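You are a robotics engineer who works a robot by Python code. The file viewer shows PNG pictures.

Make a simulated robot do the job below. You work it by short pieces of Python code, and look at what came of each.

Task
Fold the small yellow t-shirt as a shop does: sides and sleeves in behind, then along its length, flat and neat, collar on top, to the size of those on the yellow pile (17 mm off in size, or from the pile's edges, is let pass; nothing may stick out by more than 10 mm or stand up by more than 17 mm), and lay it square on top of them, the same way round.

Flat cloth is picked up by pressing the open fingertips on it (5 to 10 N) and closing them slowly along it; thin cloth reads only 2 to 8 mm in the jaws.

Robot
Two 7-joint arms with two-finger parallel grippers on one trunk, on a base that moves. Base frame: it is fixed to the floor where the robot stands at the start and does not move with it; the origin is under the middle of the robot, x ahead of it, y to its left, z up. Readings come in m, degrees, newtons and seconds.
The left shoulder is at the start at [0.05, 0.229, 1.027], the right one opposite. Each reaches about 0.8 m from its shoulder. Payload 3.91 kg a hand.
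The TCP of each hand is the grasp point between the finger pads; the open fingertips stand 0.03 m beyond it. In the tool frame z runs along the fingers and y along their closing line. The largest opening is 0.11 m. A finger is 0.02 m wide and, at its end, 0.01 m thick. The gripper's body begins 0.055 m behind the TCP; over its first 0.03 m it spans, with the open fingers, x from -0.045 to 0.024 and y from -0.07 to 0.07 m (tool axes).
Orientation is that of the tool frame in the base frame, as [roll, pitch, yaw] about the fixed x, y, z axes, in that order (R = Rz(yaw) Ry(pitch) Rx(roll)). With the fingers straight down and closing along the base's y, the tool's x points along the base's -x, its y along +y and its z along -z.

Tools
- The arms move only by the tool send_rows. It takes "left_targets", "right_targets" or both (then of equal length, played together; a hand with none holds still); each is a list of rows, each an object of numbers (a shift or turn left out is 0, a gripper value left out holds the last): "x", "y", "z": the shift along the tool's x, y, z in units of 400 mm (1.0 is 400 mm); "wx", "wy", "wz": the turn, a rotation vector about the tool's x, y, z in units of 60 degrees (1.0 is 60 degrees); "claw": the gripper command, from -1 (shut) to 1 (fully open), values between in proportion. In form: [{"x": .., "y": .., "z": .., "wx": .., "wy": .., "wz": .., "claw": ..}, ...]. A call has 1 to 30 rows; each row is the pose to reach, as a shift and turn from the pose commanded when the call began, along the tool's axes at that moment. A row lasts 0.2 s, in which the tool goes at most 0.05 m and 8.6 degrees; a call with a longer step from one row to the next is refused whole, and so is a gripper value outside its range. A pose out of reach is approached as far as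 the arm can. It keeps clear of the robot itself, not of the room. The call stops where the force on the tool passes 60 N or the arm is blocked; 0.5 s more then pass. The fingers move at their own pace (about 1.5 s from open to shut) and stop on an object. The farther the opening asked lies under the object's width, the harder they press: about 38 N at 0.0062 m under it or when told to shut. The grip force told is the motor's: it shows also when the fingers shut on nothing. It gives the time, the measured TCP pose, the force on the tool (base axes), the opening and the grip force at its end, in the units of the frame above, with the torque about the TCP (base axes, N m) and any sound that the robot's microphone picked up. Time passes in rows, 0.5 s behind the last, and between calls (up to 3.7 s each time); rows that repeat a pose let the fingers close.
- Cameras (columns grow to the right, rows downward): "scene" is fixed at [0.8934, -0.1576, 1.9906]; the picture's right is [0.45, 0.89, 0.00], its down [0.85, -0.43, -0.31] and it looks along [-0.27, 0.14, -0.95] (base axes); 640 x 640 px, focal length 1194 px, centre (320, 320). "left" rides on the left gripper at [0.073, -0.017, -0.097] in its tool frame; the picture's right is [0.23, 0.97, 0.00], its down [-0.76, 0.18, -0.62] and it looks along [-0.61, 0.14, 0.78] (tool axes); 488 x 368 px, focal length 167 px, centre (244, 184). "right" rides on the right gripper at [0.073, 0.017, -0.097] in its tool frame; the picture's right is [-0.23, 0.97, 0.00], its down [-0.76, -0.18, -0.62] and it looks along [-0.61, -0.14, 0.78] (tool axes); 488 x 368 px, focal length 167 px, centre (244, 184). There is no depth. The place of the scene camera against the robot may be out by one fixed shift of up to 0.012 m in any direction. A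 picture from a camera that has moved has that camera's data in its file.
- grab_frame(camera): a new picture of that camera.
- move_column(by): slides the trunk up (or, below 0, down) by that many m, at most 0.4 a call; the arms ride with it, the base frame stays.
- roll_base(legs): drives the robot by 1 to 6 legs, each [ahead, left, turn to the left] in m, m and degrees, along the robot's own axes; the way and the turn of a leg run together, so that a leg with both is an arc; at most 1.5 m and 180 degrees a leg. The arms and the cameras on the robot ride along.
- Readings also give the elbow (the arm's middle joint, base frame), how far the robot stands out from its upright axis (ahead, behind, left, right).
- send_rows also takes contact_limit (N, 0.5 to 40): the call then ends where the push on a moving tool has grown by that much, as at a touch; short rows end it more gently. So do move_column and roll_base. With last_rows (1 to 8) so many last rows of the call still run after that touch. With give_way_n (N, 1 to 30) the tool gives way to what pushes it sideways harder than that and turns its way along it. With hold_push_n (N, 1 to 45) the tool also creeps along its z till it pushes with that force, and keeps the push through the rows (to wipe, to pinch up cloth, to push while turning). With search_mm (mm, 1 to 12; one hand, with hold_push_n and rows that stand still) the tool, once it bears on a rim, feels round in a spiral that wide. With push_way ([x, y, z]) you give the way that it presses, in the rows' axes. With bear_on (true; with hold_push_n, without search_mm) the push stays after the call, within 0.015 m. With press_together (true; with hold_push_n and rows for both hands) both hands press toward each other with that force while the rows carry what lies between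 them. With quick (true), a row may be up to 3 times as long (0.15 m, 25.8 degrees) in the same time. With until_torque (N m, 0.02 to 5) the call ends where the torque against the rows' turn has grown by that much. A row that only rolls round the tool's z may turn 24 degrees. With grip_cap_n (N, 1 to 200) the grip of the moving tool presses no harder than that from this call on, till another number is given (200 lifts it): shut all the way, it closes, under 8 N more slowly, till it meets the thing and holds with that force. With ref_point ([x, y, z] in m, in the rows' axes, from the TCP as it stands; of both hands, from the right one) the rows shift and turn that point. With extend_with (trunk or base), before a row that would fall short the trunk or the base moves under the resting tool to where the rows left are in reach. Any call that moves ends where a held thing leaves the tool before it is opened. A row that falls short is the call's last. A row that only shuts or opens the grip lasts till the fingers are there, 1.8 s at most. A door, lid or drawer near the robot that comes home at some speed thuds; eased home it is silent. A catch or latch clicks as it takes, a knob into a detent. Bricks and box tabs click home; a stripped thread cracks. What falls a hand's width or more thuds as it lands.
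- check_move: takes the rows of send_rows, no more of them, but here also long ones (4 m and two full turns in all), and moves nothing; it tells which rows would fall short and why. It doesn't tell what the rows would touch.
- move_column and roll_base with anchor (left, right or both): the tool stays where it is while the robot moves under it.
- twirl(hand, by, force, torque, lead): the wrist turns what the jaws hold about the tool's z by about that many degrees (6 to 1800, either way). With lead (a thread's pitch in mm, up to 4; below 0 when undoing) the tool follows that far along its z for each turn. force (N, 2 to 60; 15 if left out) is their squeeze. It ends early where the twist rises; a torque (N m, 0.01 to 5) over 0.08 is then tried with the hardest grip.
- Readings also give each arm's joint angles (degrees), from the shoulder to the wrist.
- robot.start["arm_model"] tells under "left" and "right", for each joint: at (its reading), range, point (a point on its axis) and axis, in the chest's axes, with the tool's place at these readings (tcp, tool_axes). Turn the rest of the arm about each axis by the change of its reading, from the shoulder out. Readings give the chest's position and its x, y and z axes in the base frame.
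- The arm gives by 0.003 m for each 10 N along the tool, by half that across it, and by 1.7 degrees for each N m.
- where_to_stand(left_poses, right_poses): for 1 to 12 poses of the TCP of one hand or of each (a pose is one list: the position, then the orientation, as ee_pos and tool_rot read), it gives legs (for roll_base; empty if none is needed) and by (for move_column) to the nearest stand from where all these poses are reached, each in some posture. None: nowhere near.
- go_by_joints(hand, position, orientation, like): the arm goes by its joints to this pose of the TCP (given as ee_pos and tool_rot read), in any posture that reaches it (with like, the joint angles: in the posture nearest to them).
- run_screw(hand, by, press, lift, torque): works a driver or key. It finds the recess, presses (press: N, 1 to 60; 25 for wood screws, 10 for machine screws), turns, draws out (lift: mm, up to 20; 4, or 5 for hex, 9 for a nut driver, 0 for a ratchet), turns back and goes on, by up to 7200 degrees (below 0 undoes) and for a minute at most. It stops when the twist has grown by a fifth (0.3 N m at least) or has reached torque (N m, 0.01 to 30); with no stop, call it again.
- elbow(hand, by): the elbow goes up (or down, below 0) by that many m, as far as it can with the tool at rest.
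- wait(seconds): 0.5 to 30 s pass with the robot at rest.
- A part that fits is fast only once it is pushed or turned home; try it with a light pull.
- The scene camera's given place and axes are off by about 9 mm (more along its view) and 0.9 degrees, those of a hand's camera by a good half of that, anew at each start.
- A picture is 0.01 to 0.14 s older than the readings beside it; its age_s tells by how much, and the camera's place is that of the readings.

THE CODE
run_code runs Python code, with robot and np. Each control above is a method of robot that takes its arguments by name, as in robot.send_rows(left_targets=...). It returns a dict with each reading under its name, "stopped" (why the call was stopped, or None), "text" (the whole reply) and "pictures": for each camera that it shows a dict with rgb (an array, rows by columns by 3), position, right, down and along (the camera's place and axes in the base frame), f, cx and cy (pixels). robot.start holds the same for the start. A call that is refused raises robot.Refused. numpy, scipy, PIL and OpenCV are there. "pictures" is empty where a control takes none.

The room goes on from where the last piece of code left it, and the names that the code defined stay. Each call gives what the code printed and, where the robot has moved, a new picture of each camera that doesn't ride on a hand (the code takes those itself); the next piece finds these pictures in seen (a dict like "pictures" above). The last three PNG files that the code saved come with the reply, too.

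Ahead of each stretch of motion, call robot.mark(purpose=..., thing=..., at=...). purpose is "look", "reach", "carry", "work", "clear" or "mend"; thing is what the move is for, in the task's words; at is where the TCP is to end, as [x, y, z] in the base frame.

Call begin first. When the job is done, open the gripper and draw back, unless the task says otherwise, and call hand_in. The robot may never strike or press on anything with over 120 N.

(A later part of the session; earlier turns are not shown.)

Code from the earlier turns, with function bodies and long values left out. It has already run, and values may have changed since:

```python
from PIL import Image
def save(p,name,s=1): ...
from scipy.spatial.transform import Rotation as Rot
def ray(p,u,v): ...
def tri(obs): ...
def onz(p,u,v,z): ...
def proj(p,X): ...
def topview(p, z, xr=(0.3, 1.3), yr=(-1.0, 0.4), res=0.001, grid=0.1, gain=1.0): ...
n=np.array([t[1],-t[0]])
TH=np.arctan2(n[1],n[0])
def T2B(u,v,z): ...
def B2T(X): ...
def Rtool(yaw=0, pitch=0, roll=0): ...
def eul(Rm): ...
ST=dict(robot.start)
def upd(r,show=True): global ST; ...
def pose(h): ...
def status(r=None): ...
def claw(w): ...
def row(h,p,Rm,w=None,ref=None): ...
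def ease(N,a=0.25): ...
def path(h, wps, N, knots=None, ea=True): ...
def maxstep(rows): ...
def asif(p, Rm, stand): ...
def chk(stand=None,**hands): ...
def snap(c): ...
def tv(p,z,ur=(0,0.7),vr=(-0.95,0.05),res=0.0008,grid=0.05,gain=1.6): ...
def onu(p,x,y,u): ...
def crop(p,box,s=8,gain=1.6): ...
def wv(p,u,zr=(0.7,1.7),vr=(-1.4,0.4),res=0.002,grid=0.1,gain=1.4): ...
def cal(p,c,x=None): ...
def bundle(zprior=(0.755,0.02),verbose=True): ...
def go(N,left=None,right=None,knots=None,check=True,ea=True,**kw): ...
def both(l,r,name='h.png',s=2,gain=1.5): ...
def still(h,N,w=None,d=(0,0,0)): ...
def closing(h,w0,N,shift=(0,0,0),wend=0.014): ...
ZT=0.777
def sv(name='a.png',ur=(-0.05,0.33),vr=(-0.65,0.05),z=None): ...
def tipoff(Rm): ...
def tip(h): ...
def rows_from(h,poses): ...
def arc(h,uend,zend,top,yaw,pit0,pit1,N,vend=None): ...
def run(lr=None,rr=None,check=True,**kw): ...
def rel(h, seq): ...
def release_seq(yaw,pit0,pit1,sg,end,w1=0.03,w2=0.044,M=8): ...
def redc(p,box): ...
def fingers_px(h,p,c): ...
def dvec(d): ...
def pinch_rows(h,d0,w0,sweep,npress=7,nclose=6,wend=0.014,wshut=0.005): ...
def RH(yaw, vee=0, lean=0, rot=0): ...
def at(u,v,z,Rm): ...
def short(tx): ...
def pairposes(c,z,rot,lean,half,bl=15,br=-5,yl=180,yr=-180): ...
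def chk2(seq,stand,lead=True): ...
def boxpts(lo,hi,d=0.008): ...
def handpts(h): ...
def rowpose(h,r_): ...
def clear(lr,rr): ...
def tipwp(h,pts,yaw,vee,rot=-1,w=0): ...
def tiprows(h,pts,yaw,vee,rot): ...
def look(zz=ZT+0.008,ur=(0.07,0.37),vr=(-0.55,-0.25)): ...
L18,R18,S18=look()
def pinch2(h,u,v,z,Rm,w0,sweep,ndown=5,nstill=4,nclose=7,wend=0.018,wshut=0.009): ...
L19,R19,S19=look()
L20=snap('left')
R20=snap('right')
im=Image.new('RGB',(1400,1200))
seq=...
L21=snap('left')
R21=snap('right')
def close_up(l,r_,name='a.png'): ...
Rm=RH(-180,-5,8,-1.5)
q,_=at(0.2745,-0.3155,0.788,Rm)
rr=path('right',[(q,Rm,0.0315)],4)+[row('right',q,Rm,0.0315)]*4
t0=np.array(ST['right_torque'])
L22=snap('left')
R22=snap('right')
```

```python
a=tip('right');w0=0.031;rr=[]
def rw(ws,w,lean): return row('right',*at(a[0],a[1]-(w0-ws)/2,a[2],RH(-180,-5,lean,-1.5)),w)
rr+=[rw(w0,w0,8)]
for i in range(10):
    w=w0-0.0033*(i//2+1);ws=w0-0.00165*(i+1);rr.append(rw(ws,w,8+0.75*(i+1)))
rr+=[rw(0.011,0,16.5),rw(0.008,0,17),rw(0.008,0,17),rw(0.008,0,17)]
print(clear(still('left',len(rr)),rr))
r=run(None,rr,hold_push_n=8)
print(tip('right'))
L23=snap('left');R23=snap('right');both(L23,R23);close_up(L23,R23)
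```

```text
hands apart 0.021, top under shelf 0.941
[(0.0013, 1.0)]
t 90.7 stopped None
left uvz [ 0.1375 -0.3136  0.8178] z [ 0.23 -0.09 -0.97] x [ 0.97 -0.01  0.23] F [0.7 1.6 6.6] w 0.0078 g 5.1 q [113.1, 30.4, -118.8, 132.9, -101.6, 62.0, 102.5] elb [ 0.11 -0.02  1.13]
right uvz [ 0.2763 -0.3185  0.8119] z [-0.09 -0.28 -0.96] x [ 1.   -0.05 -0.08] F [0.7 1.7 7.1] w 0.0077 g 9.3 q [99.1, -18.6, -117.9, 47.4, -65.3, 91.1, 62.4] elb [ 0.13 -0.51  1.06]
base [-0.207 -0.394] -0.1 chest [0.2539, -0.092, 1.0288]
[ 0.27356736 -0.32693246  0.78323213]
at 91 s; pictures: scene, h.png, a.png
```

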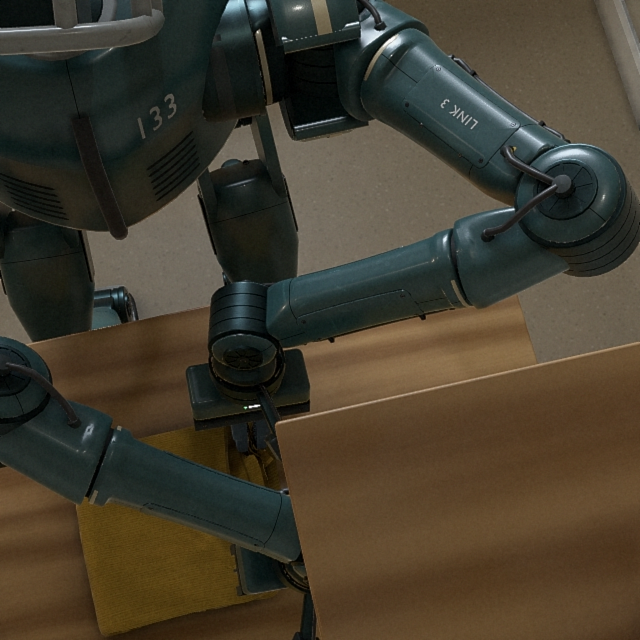

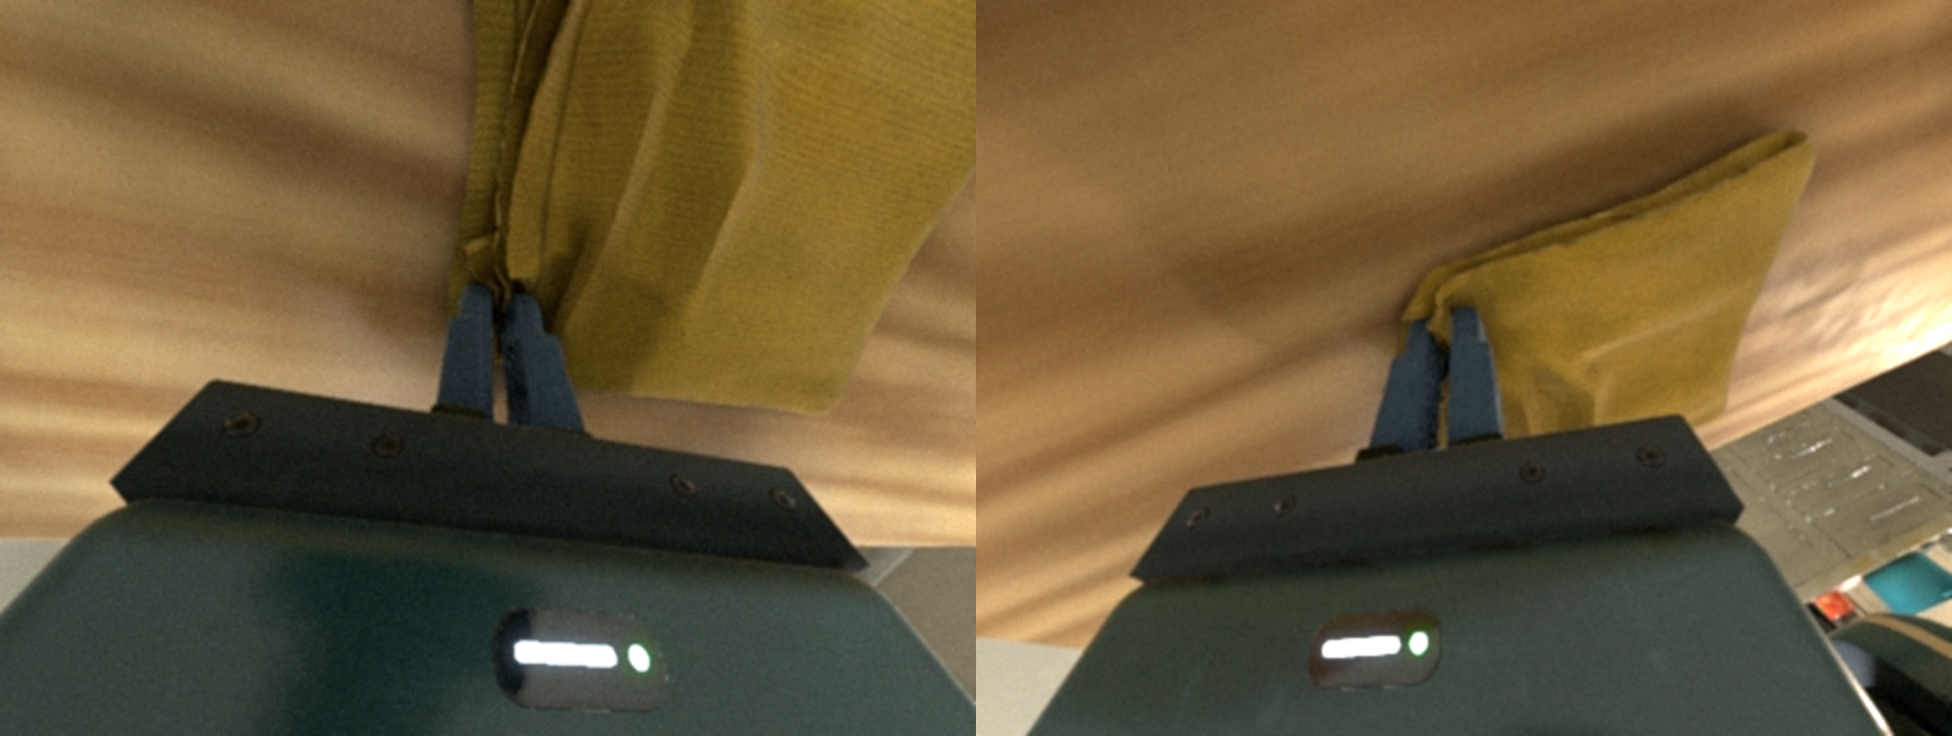

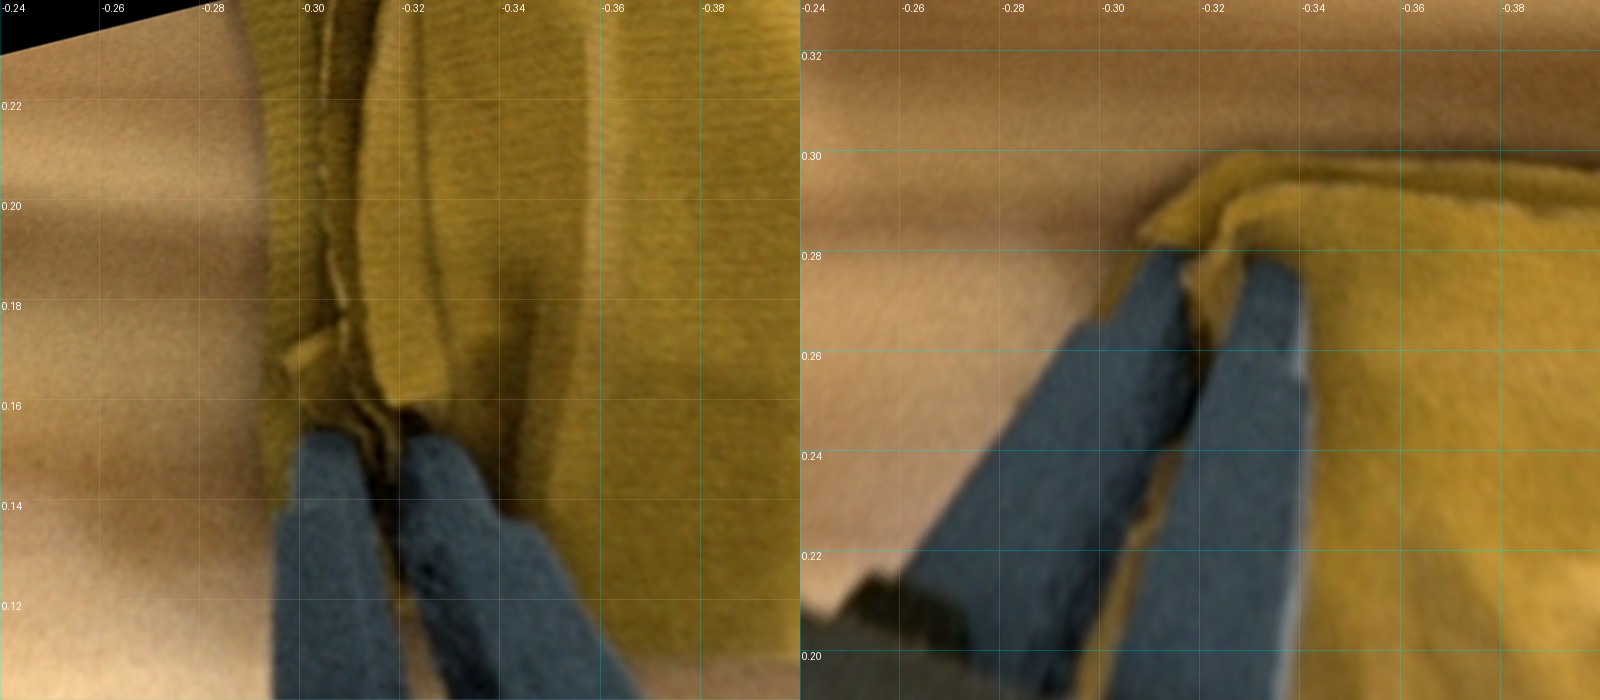

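```python
lr=path('left',tipwp('left',[(0.1447,-0.325,0.832,5)],180,13,rot=-1.5),8)
rr=path('right',tipwp('right',[(0.2736,-0.336,0.828,8)],-180,-5,rot=-1.5),8)
print(clear(lr,rr))
robot.mark(purpose='carry',thing='folded small yellow t-shirt',at=list(T2B(0.138,-0.322,0.861)))
r=run(lr,rr)
print(tip('left'),tip('right'))
L24,R24,S24=look()
im=Image.new('RGB',(1600,1000));im.paste(crop(L24,(170,40,330,240),5,1.9),(0,0));im.paste(crop(R24,(160,50,320,250),5,1.8),(800,0));im.save('b.png')
```

```text
hands apart 0.020, top under shelf 0.987
[(0.0067, 0.09), (0.0072, 1.28)]
t 92.8 stopped None
left uvz [ 0.1385 -0.3223  0.859 ] z [ 0.22 -0.09 -0.97] x [ 0.97 -0.01  0.22] F [ 0.2  0.5 -0.2] w 0.0045 g 36.8 q [117.2, 30.9, -113.2, 131.8, -92.0, 64.9, 98.5] elb [ 0.1  -0.02  1.15]
right uvz [ 0.2769 -0.3329  0.854 ] z [-0.1  -0.14 -0.99] x [ 0.99 -0.04 -0.09] F [ 0.4  0.1 -0.6] w 0.0062 g 3.4 q [104.8, -8.8, -112.5, 59.4, -63.0, 86.9, 64.2] elb [ 0.14 -0.56  1.1 ]
base [-0.207 -0.394] -0.1 chest [0.2548, -0.0923, 1.0289]
[ 0.14513002 -0.32508282  0.82988219] [ 0.27397495 -0.33712828  0.82444114]
at 93 s; pictures: scene, h.png, a.png, b.png
```

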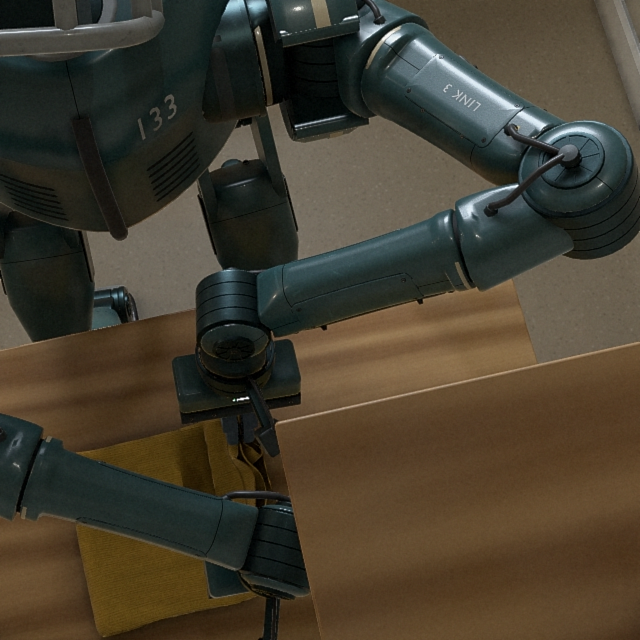

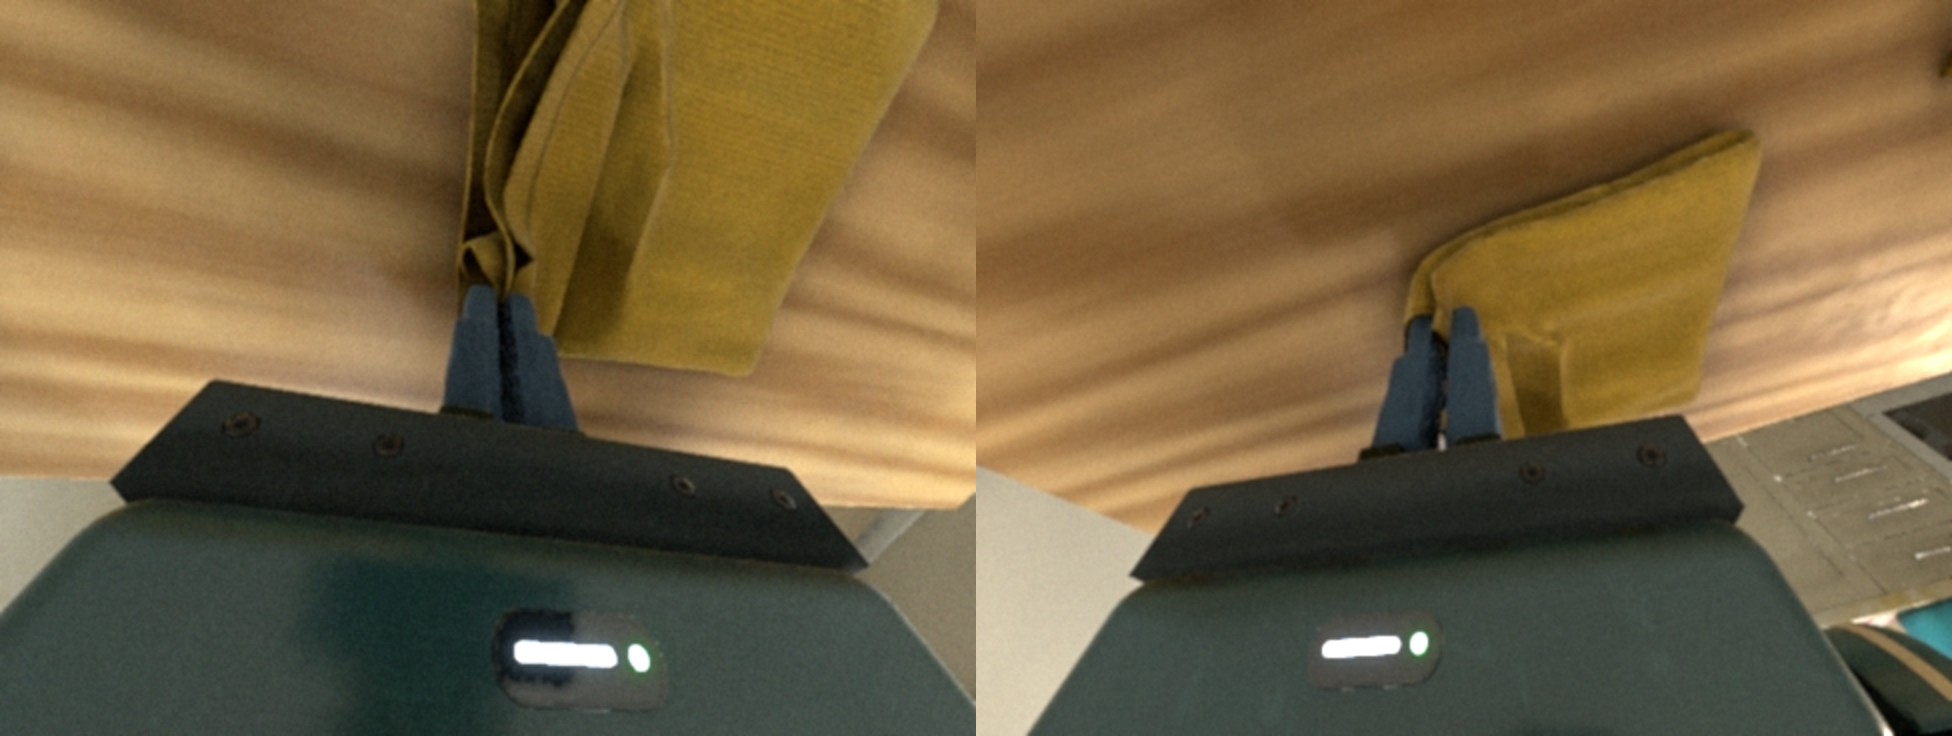

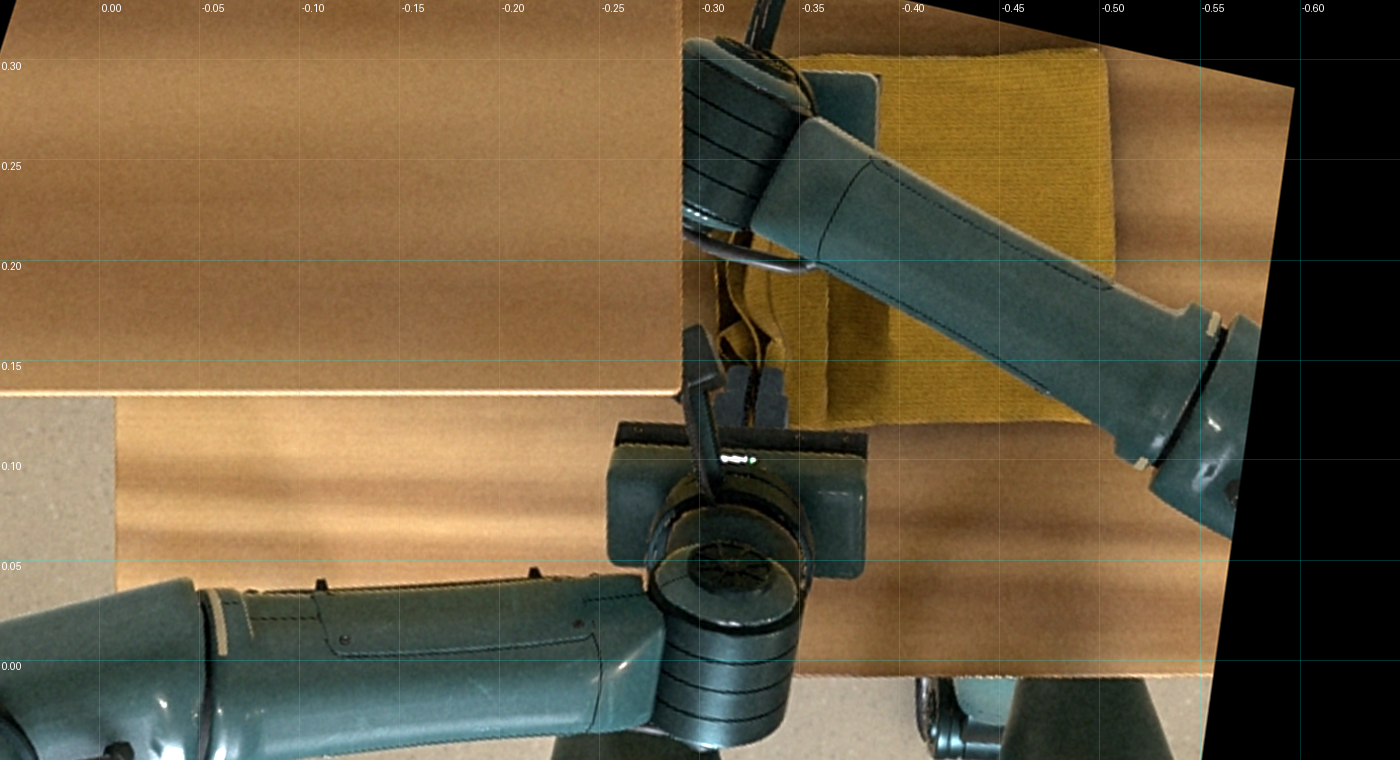

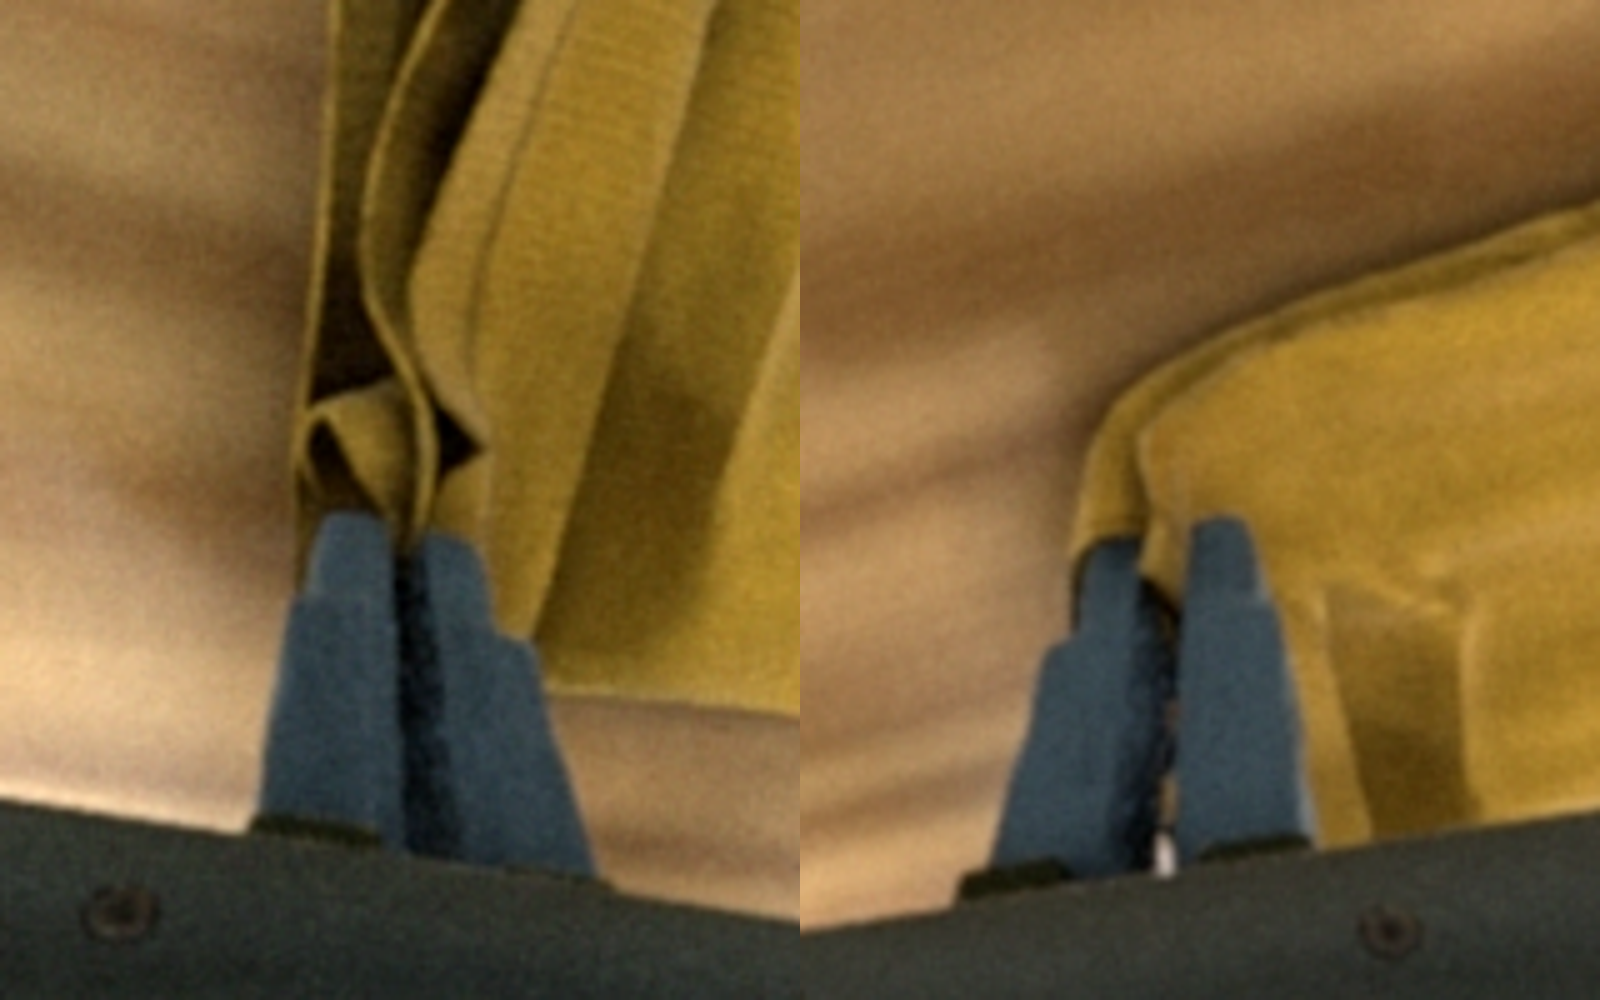

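```python
HALF=0.0645
def pair(c,zr,rot,lean,dz=0.016,dl=0.0,bl=13,br=-5,w=0,half=None):
    # c: middle between the tips; dl: left tip's lead along the packet's +v axis; dz: left tip higher
    half=half or HALF
    a=np.array([np.cos(np.radians(rot)),np.sin(np.radians(rot))]);l=np.array([-a[1],a[0]]);c=np.array(c)
    return (*at(*(c-half*a+l*dl/2),zr+dz,RH(180,bl,lean,rot)),w),(*at(*(c+half*a-l*dl/2),zr,RH(-180,br,lean,rot)),w)
def pairpath(wps,N,knots=None):
    return path('left',[w[0] for w in wps],N,knots),path('right',[w[1] for w in wps],N,knots)
wps=[pair((0.209,-0.372),0.885,-1.5,5,dz=0.011,dl=0.006),pair((0.207,-0.43),0.935,-2,0,dz=0.015,dl=0.003),pair((0.20,-0.47),0.985,-8,-5)]
lr,rr=pairpath(wps,18,[0.35,0.69,1]);print(clear(lr,rr))
robot.mark(purpose='carry',thing='folded small yellow t-shirt',at=list(wps[-1][0][0]))
r=run(lr,rr)
print(tip('left'),tip('right'))
L25=snap('left');R25=snap('right');both(L25,R25);S25=sv()
```

```text
hands apart 0.018, top under shelf 1.129
[(0.017, 1.71), (0.016, 1.71)]
t 97.1 stopped None
left uvz [ 0.13   -0.4633  1.0293] z [ 0.23  0.05 -0.97] x [ 0.97 -0.15  0.22] F [ 0.1  0.5 -0.6] w 0.0043 g 36.0 q [131.2, 2.4, -93.3, 97.6, -62.1, 87.7, 84.6] elb [ 0.08 -0.17  1.23]
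right uvz [ 0.2665 -0.4817  1.0148] z [-0.07  0.1  -0.99] x [ 0.99 -0.13 -0.09] F [ 0.4 -0.  -0.7] w 0.0045 g 37.6 q [121.7, 24.7, -104.5, 83.0, -55.0, 91.1, 63.2] elb [ 0.1  -0.74  1.18]
base [-0.207 -0.394] -0.1 chest [0.2546, -0.0926, 1.028]
[ 0.1368206  -0.46172296  1.00012257] [ 0.26434389 -0.47869456  0.98502798]
at 98 s; pictures: scene, h.png, a.png
```

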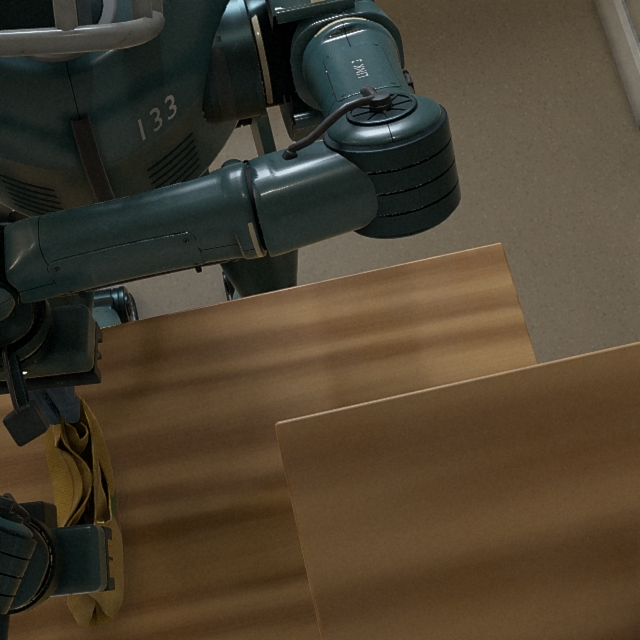

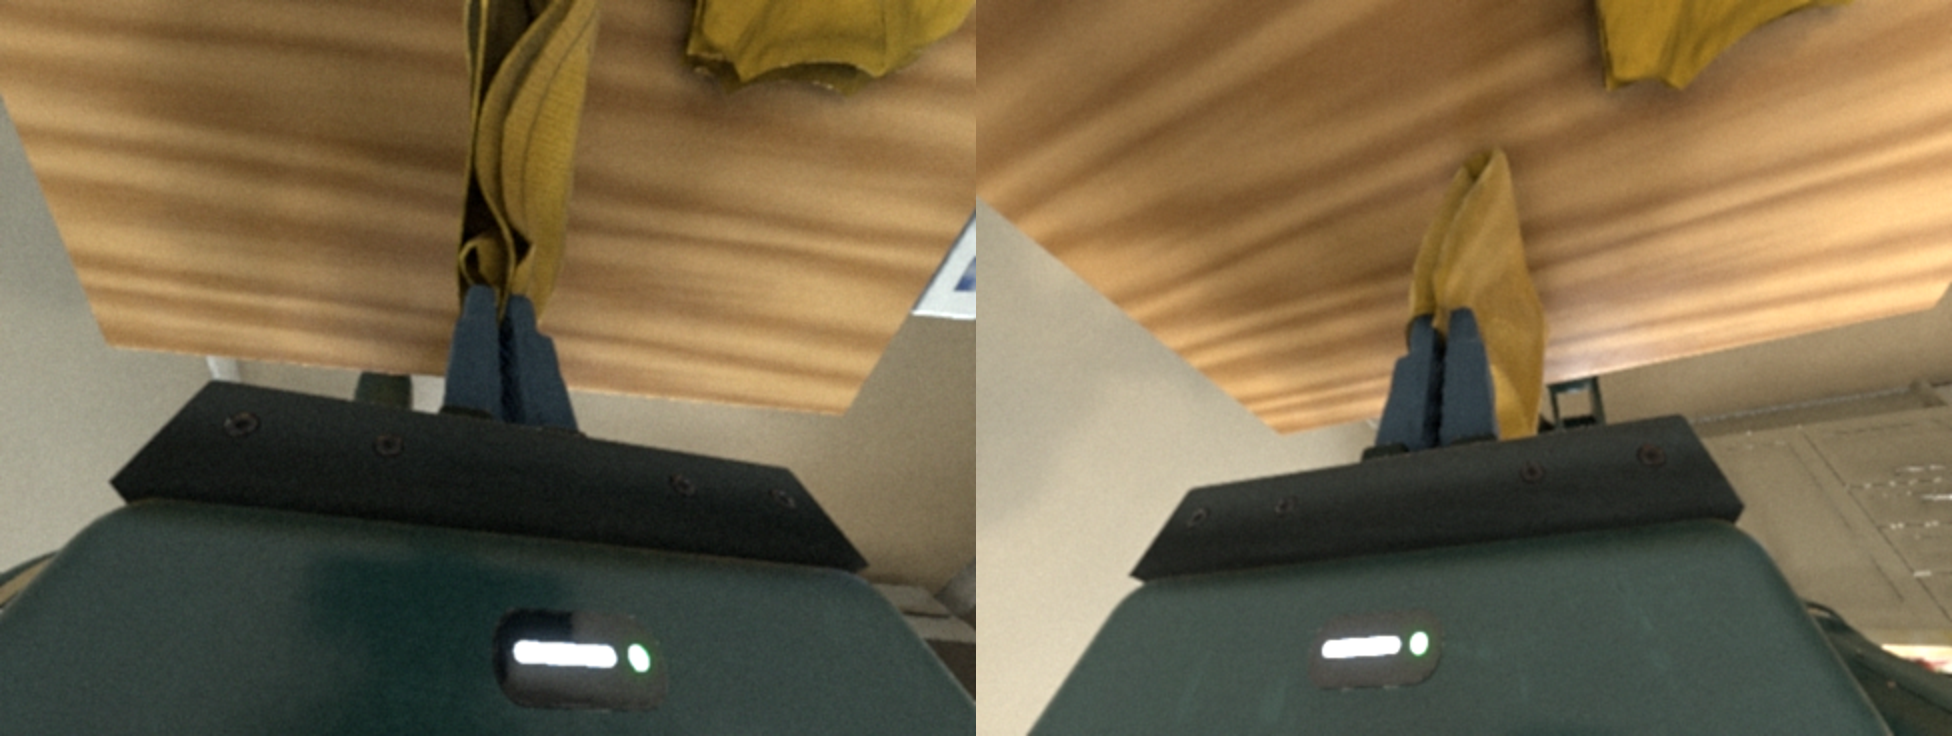

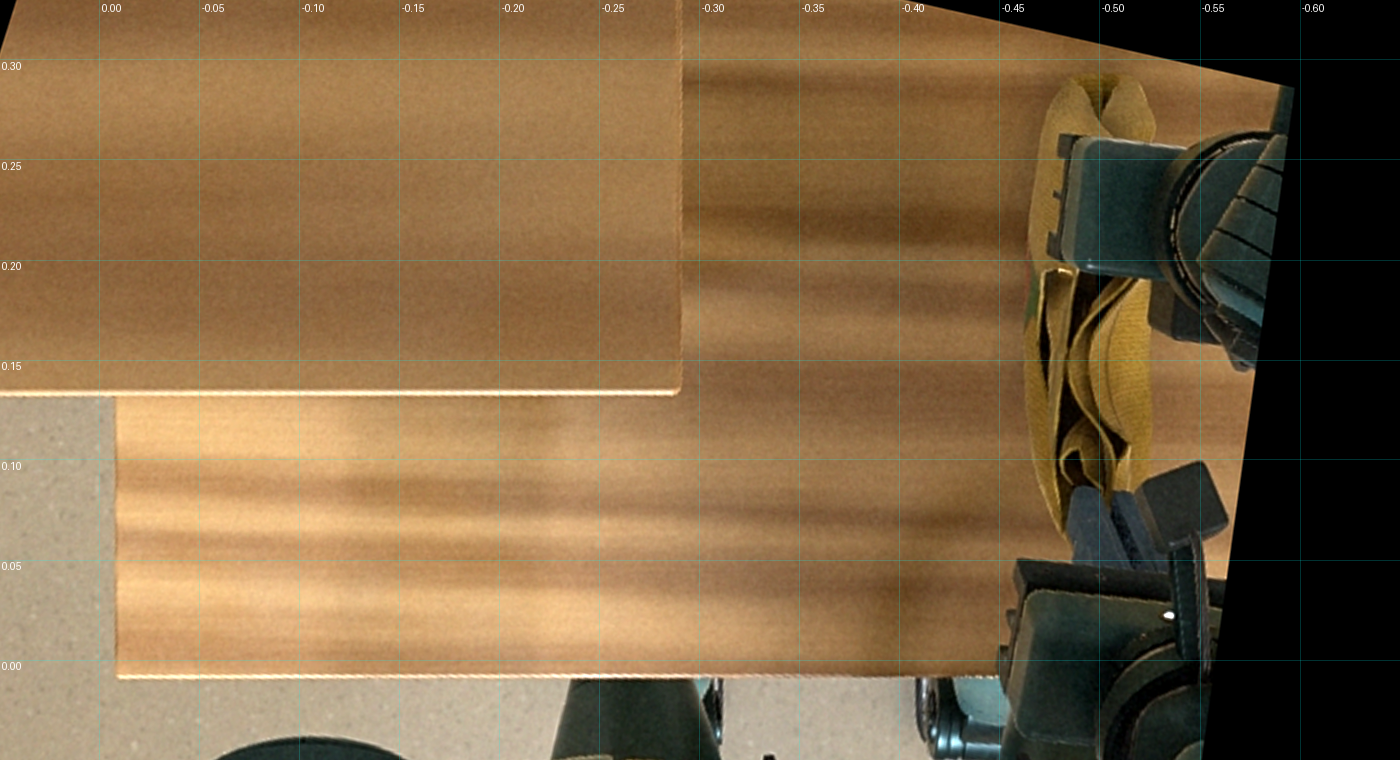

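```python
wps=[pair((0.205,-0.47),1.005,-45,-18),pair((0.235,-0.46),1.022,-85,-50)]
lr,rr=pairpath(wps,20,[0.48,1]);print(clear(lr,rr))
robot.mark(purpose='carry',thing='folded small yellow t-shirt',at=list(wps[-1][0][0]))
r=run(lr,rr)
print(tip('left'),tip('right'))
L26=snap('left');R26=snap('right');both(L26,R26);S26=sv()
crop(S26,(0,400,320,640),4,2.0).save('b.png')
```

```text
hands apart 0.012, top under shelf 1.135
[(0.009, 5.96), (0.0077, 5.96)]
t 102.7 stopped None
left uvz [ 0.2064 -0.3907  1.0579] z [ 0.76 -0.17 -0.62] x [-0.1  -0.99  0.14] F [ 0.3  2.1 -0.4] w 0.0038 g 34.9 q [130.5, 23.3, -95.6, 123.5, -105.0, 77.9, 14.1] elb [ 0.07 -0.06  1.22]
right uvz [ 0.2183 -0.5289  1.0418] z [ 0.75  0.15 -0.64] x [ 0.15 -0.99 -0.05] F [ 0.1 -0.2 -0.7] w 0.0043 g 37.4 q [130.6, 50.7, -100.9, 134.4, -105.7, 72.7, 171.8] elb [ 0.01 -0.85  1.16]
base [-0.207 -0.394] -0.1 chest [0.2543, -0.0925, 1.0294]
[ 0.22933453 -0.39570016  1.03917316] [ 0.24079411 -0.52436014  1.02250457]
at 104 s; pictures: scene, h.png, a.png, b.png
```

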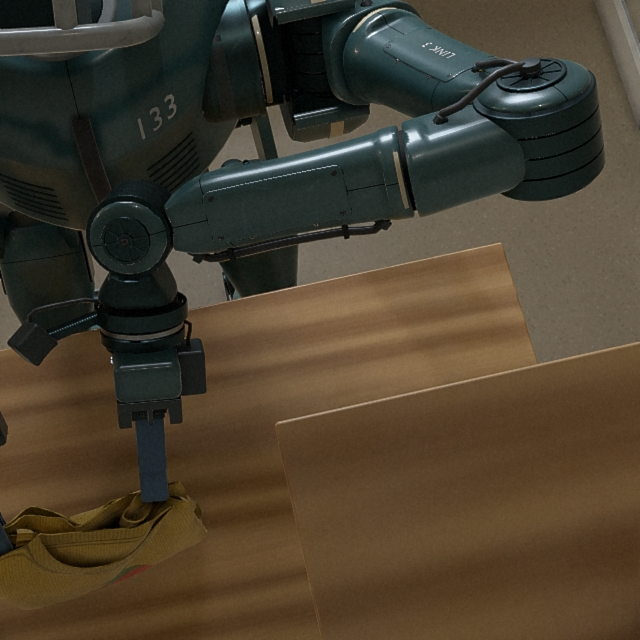

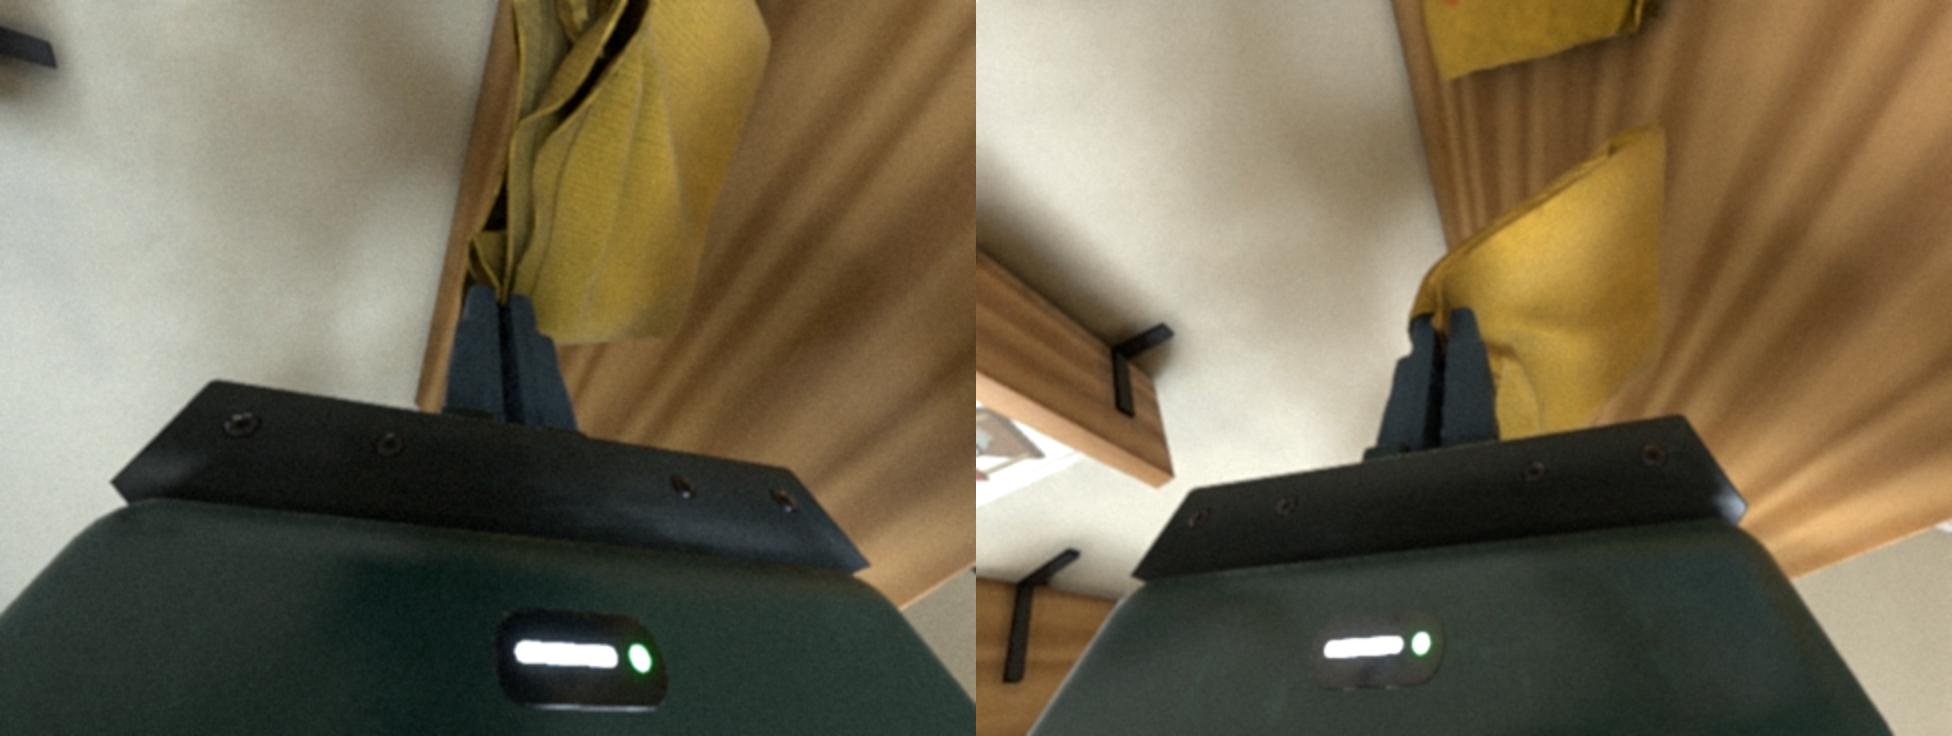

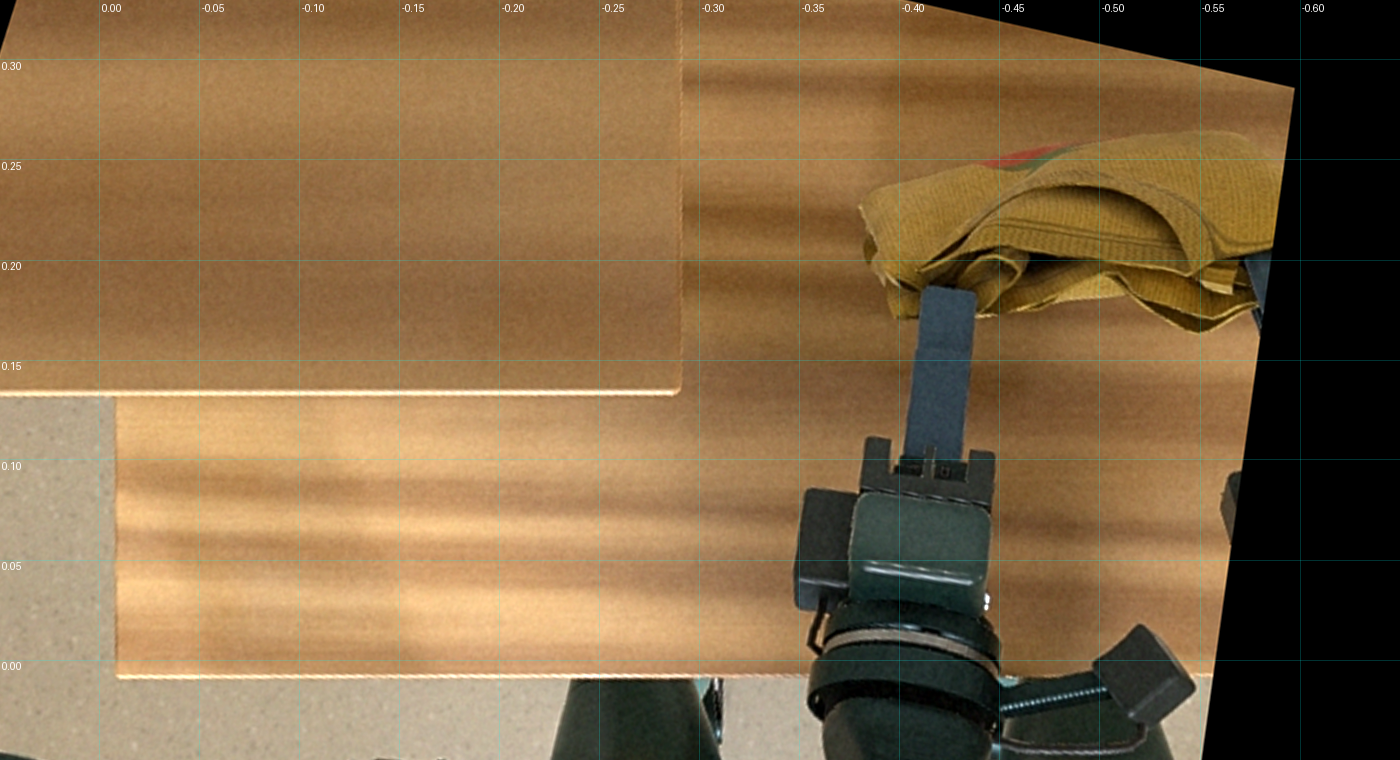

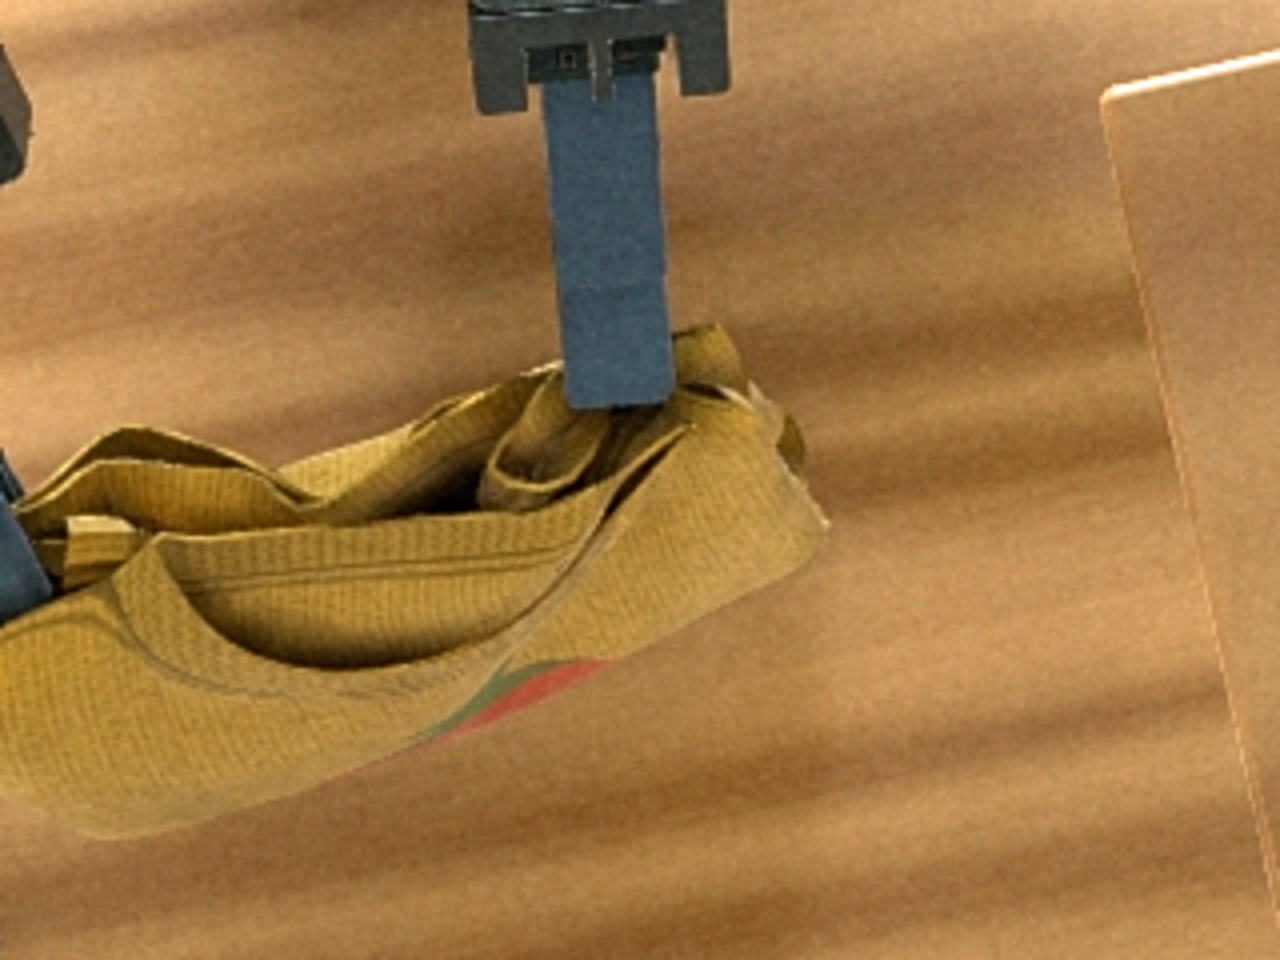

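```python
im=Image.new('RGB',(1600,1260));im.paste(crop(L26,(210,0,324,180),7,1.8),(0,0));im.paste(crop(L25,(200,0,314,180),7,1.8),(800,0));im.save('a.png')
im=Image.new('RGB',(1600,1100));im.paste(crop(S25,(20,380,140,640),4,2.4),(0,0));im.paste(crop(S26,(110,460,220,570),9,2.4),(560,0));im.save('b.png')
c=cal(R26,'right')
def onuc(p,x,y,u):
    o,d=ray(p,x,y);return B2T(o+d*(u-B2T(o)[0])/(d[:2]@n))
w=onuc(c,(1148-976)/2,372/2,0.615);print('shelf back corner',w)
print('front corner',B2T(onz(c,(1174-976)/2,477/2,w[2])),'front edge',B2T(onz(c,0,375/2,w[2])),'bracket',B2T(onz(c,(1125-976)/2,416/2,w[2]-0.005)),onuc(c,(1170-976)/2,330/2,0.61))
```

```text
shelf back corner [ 0.615      -0.392567    1.21876747]
front corner [ 0.428709   -0.39105557  1.21876747] front edge [ 0.42618456 -0.5286385   1.21876747] bracket [ 0.46807419 -0.44027824  1.21376747] [ 0.61       -0.42570564  1.16895452]
at 104 s; pictures: a.png, b.png
```

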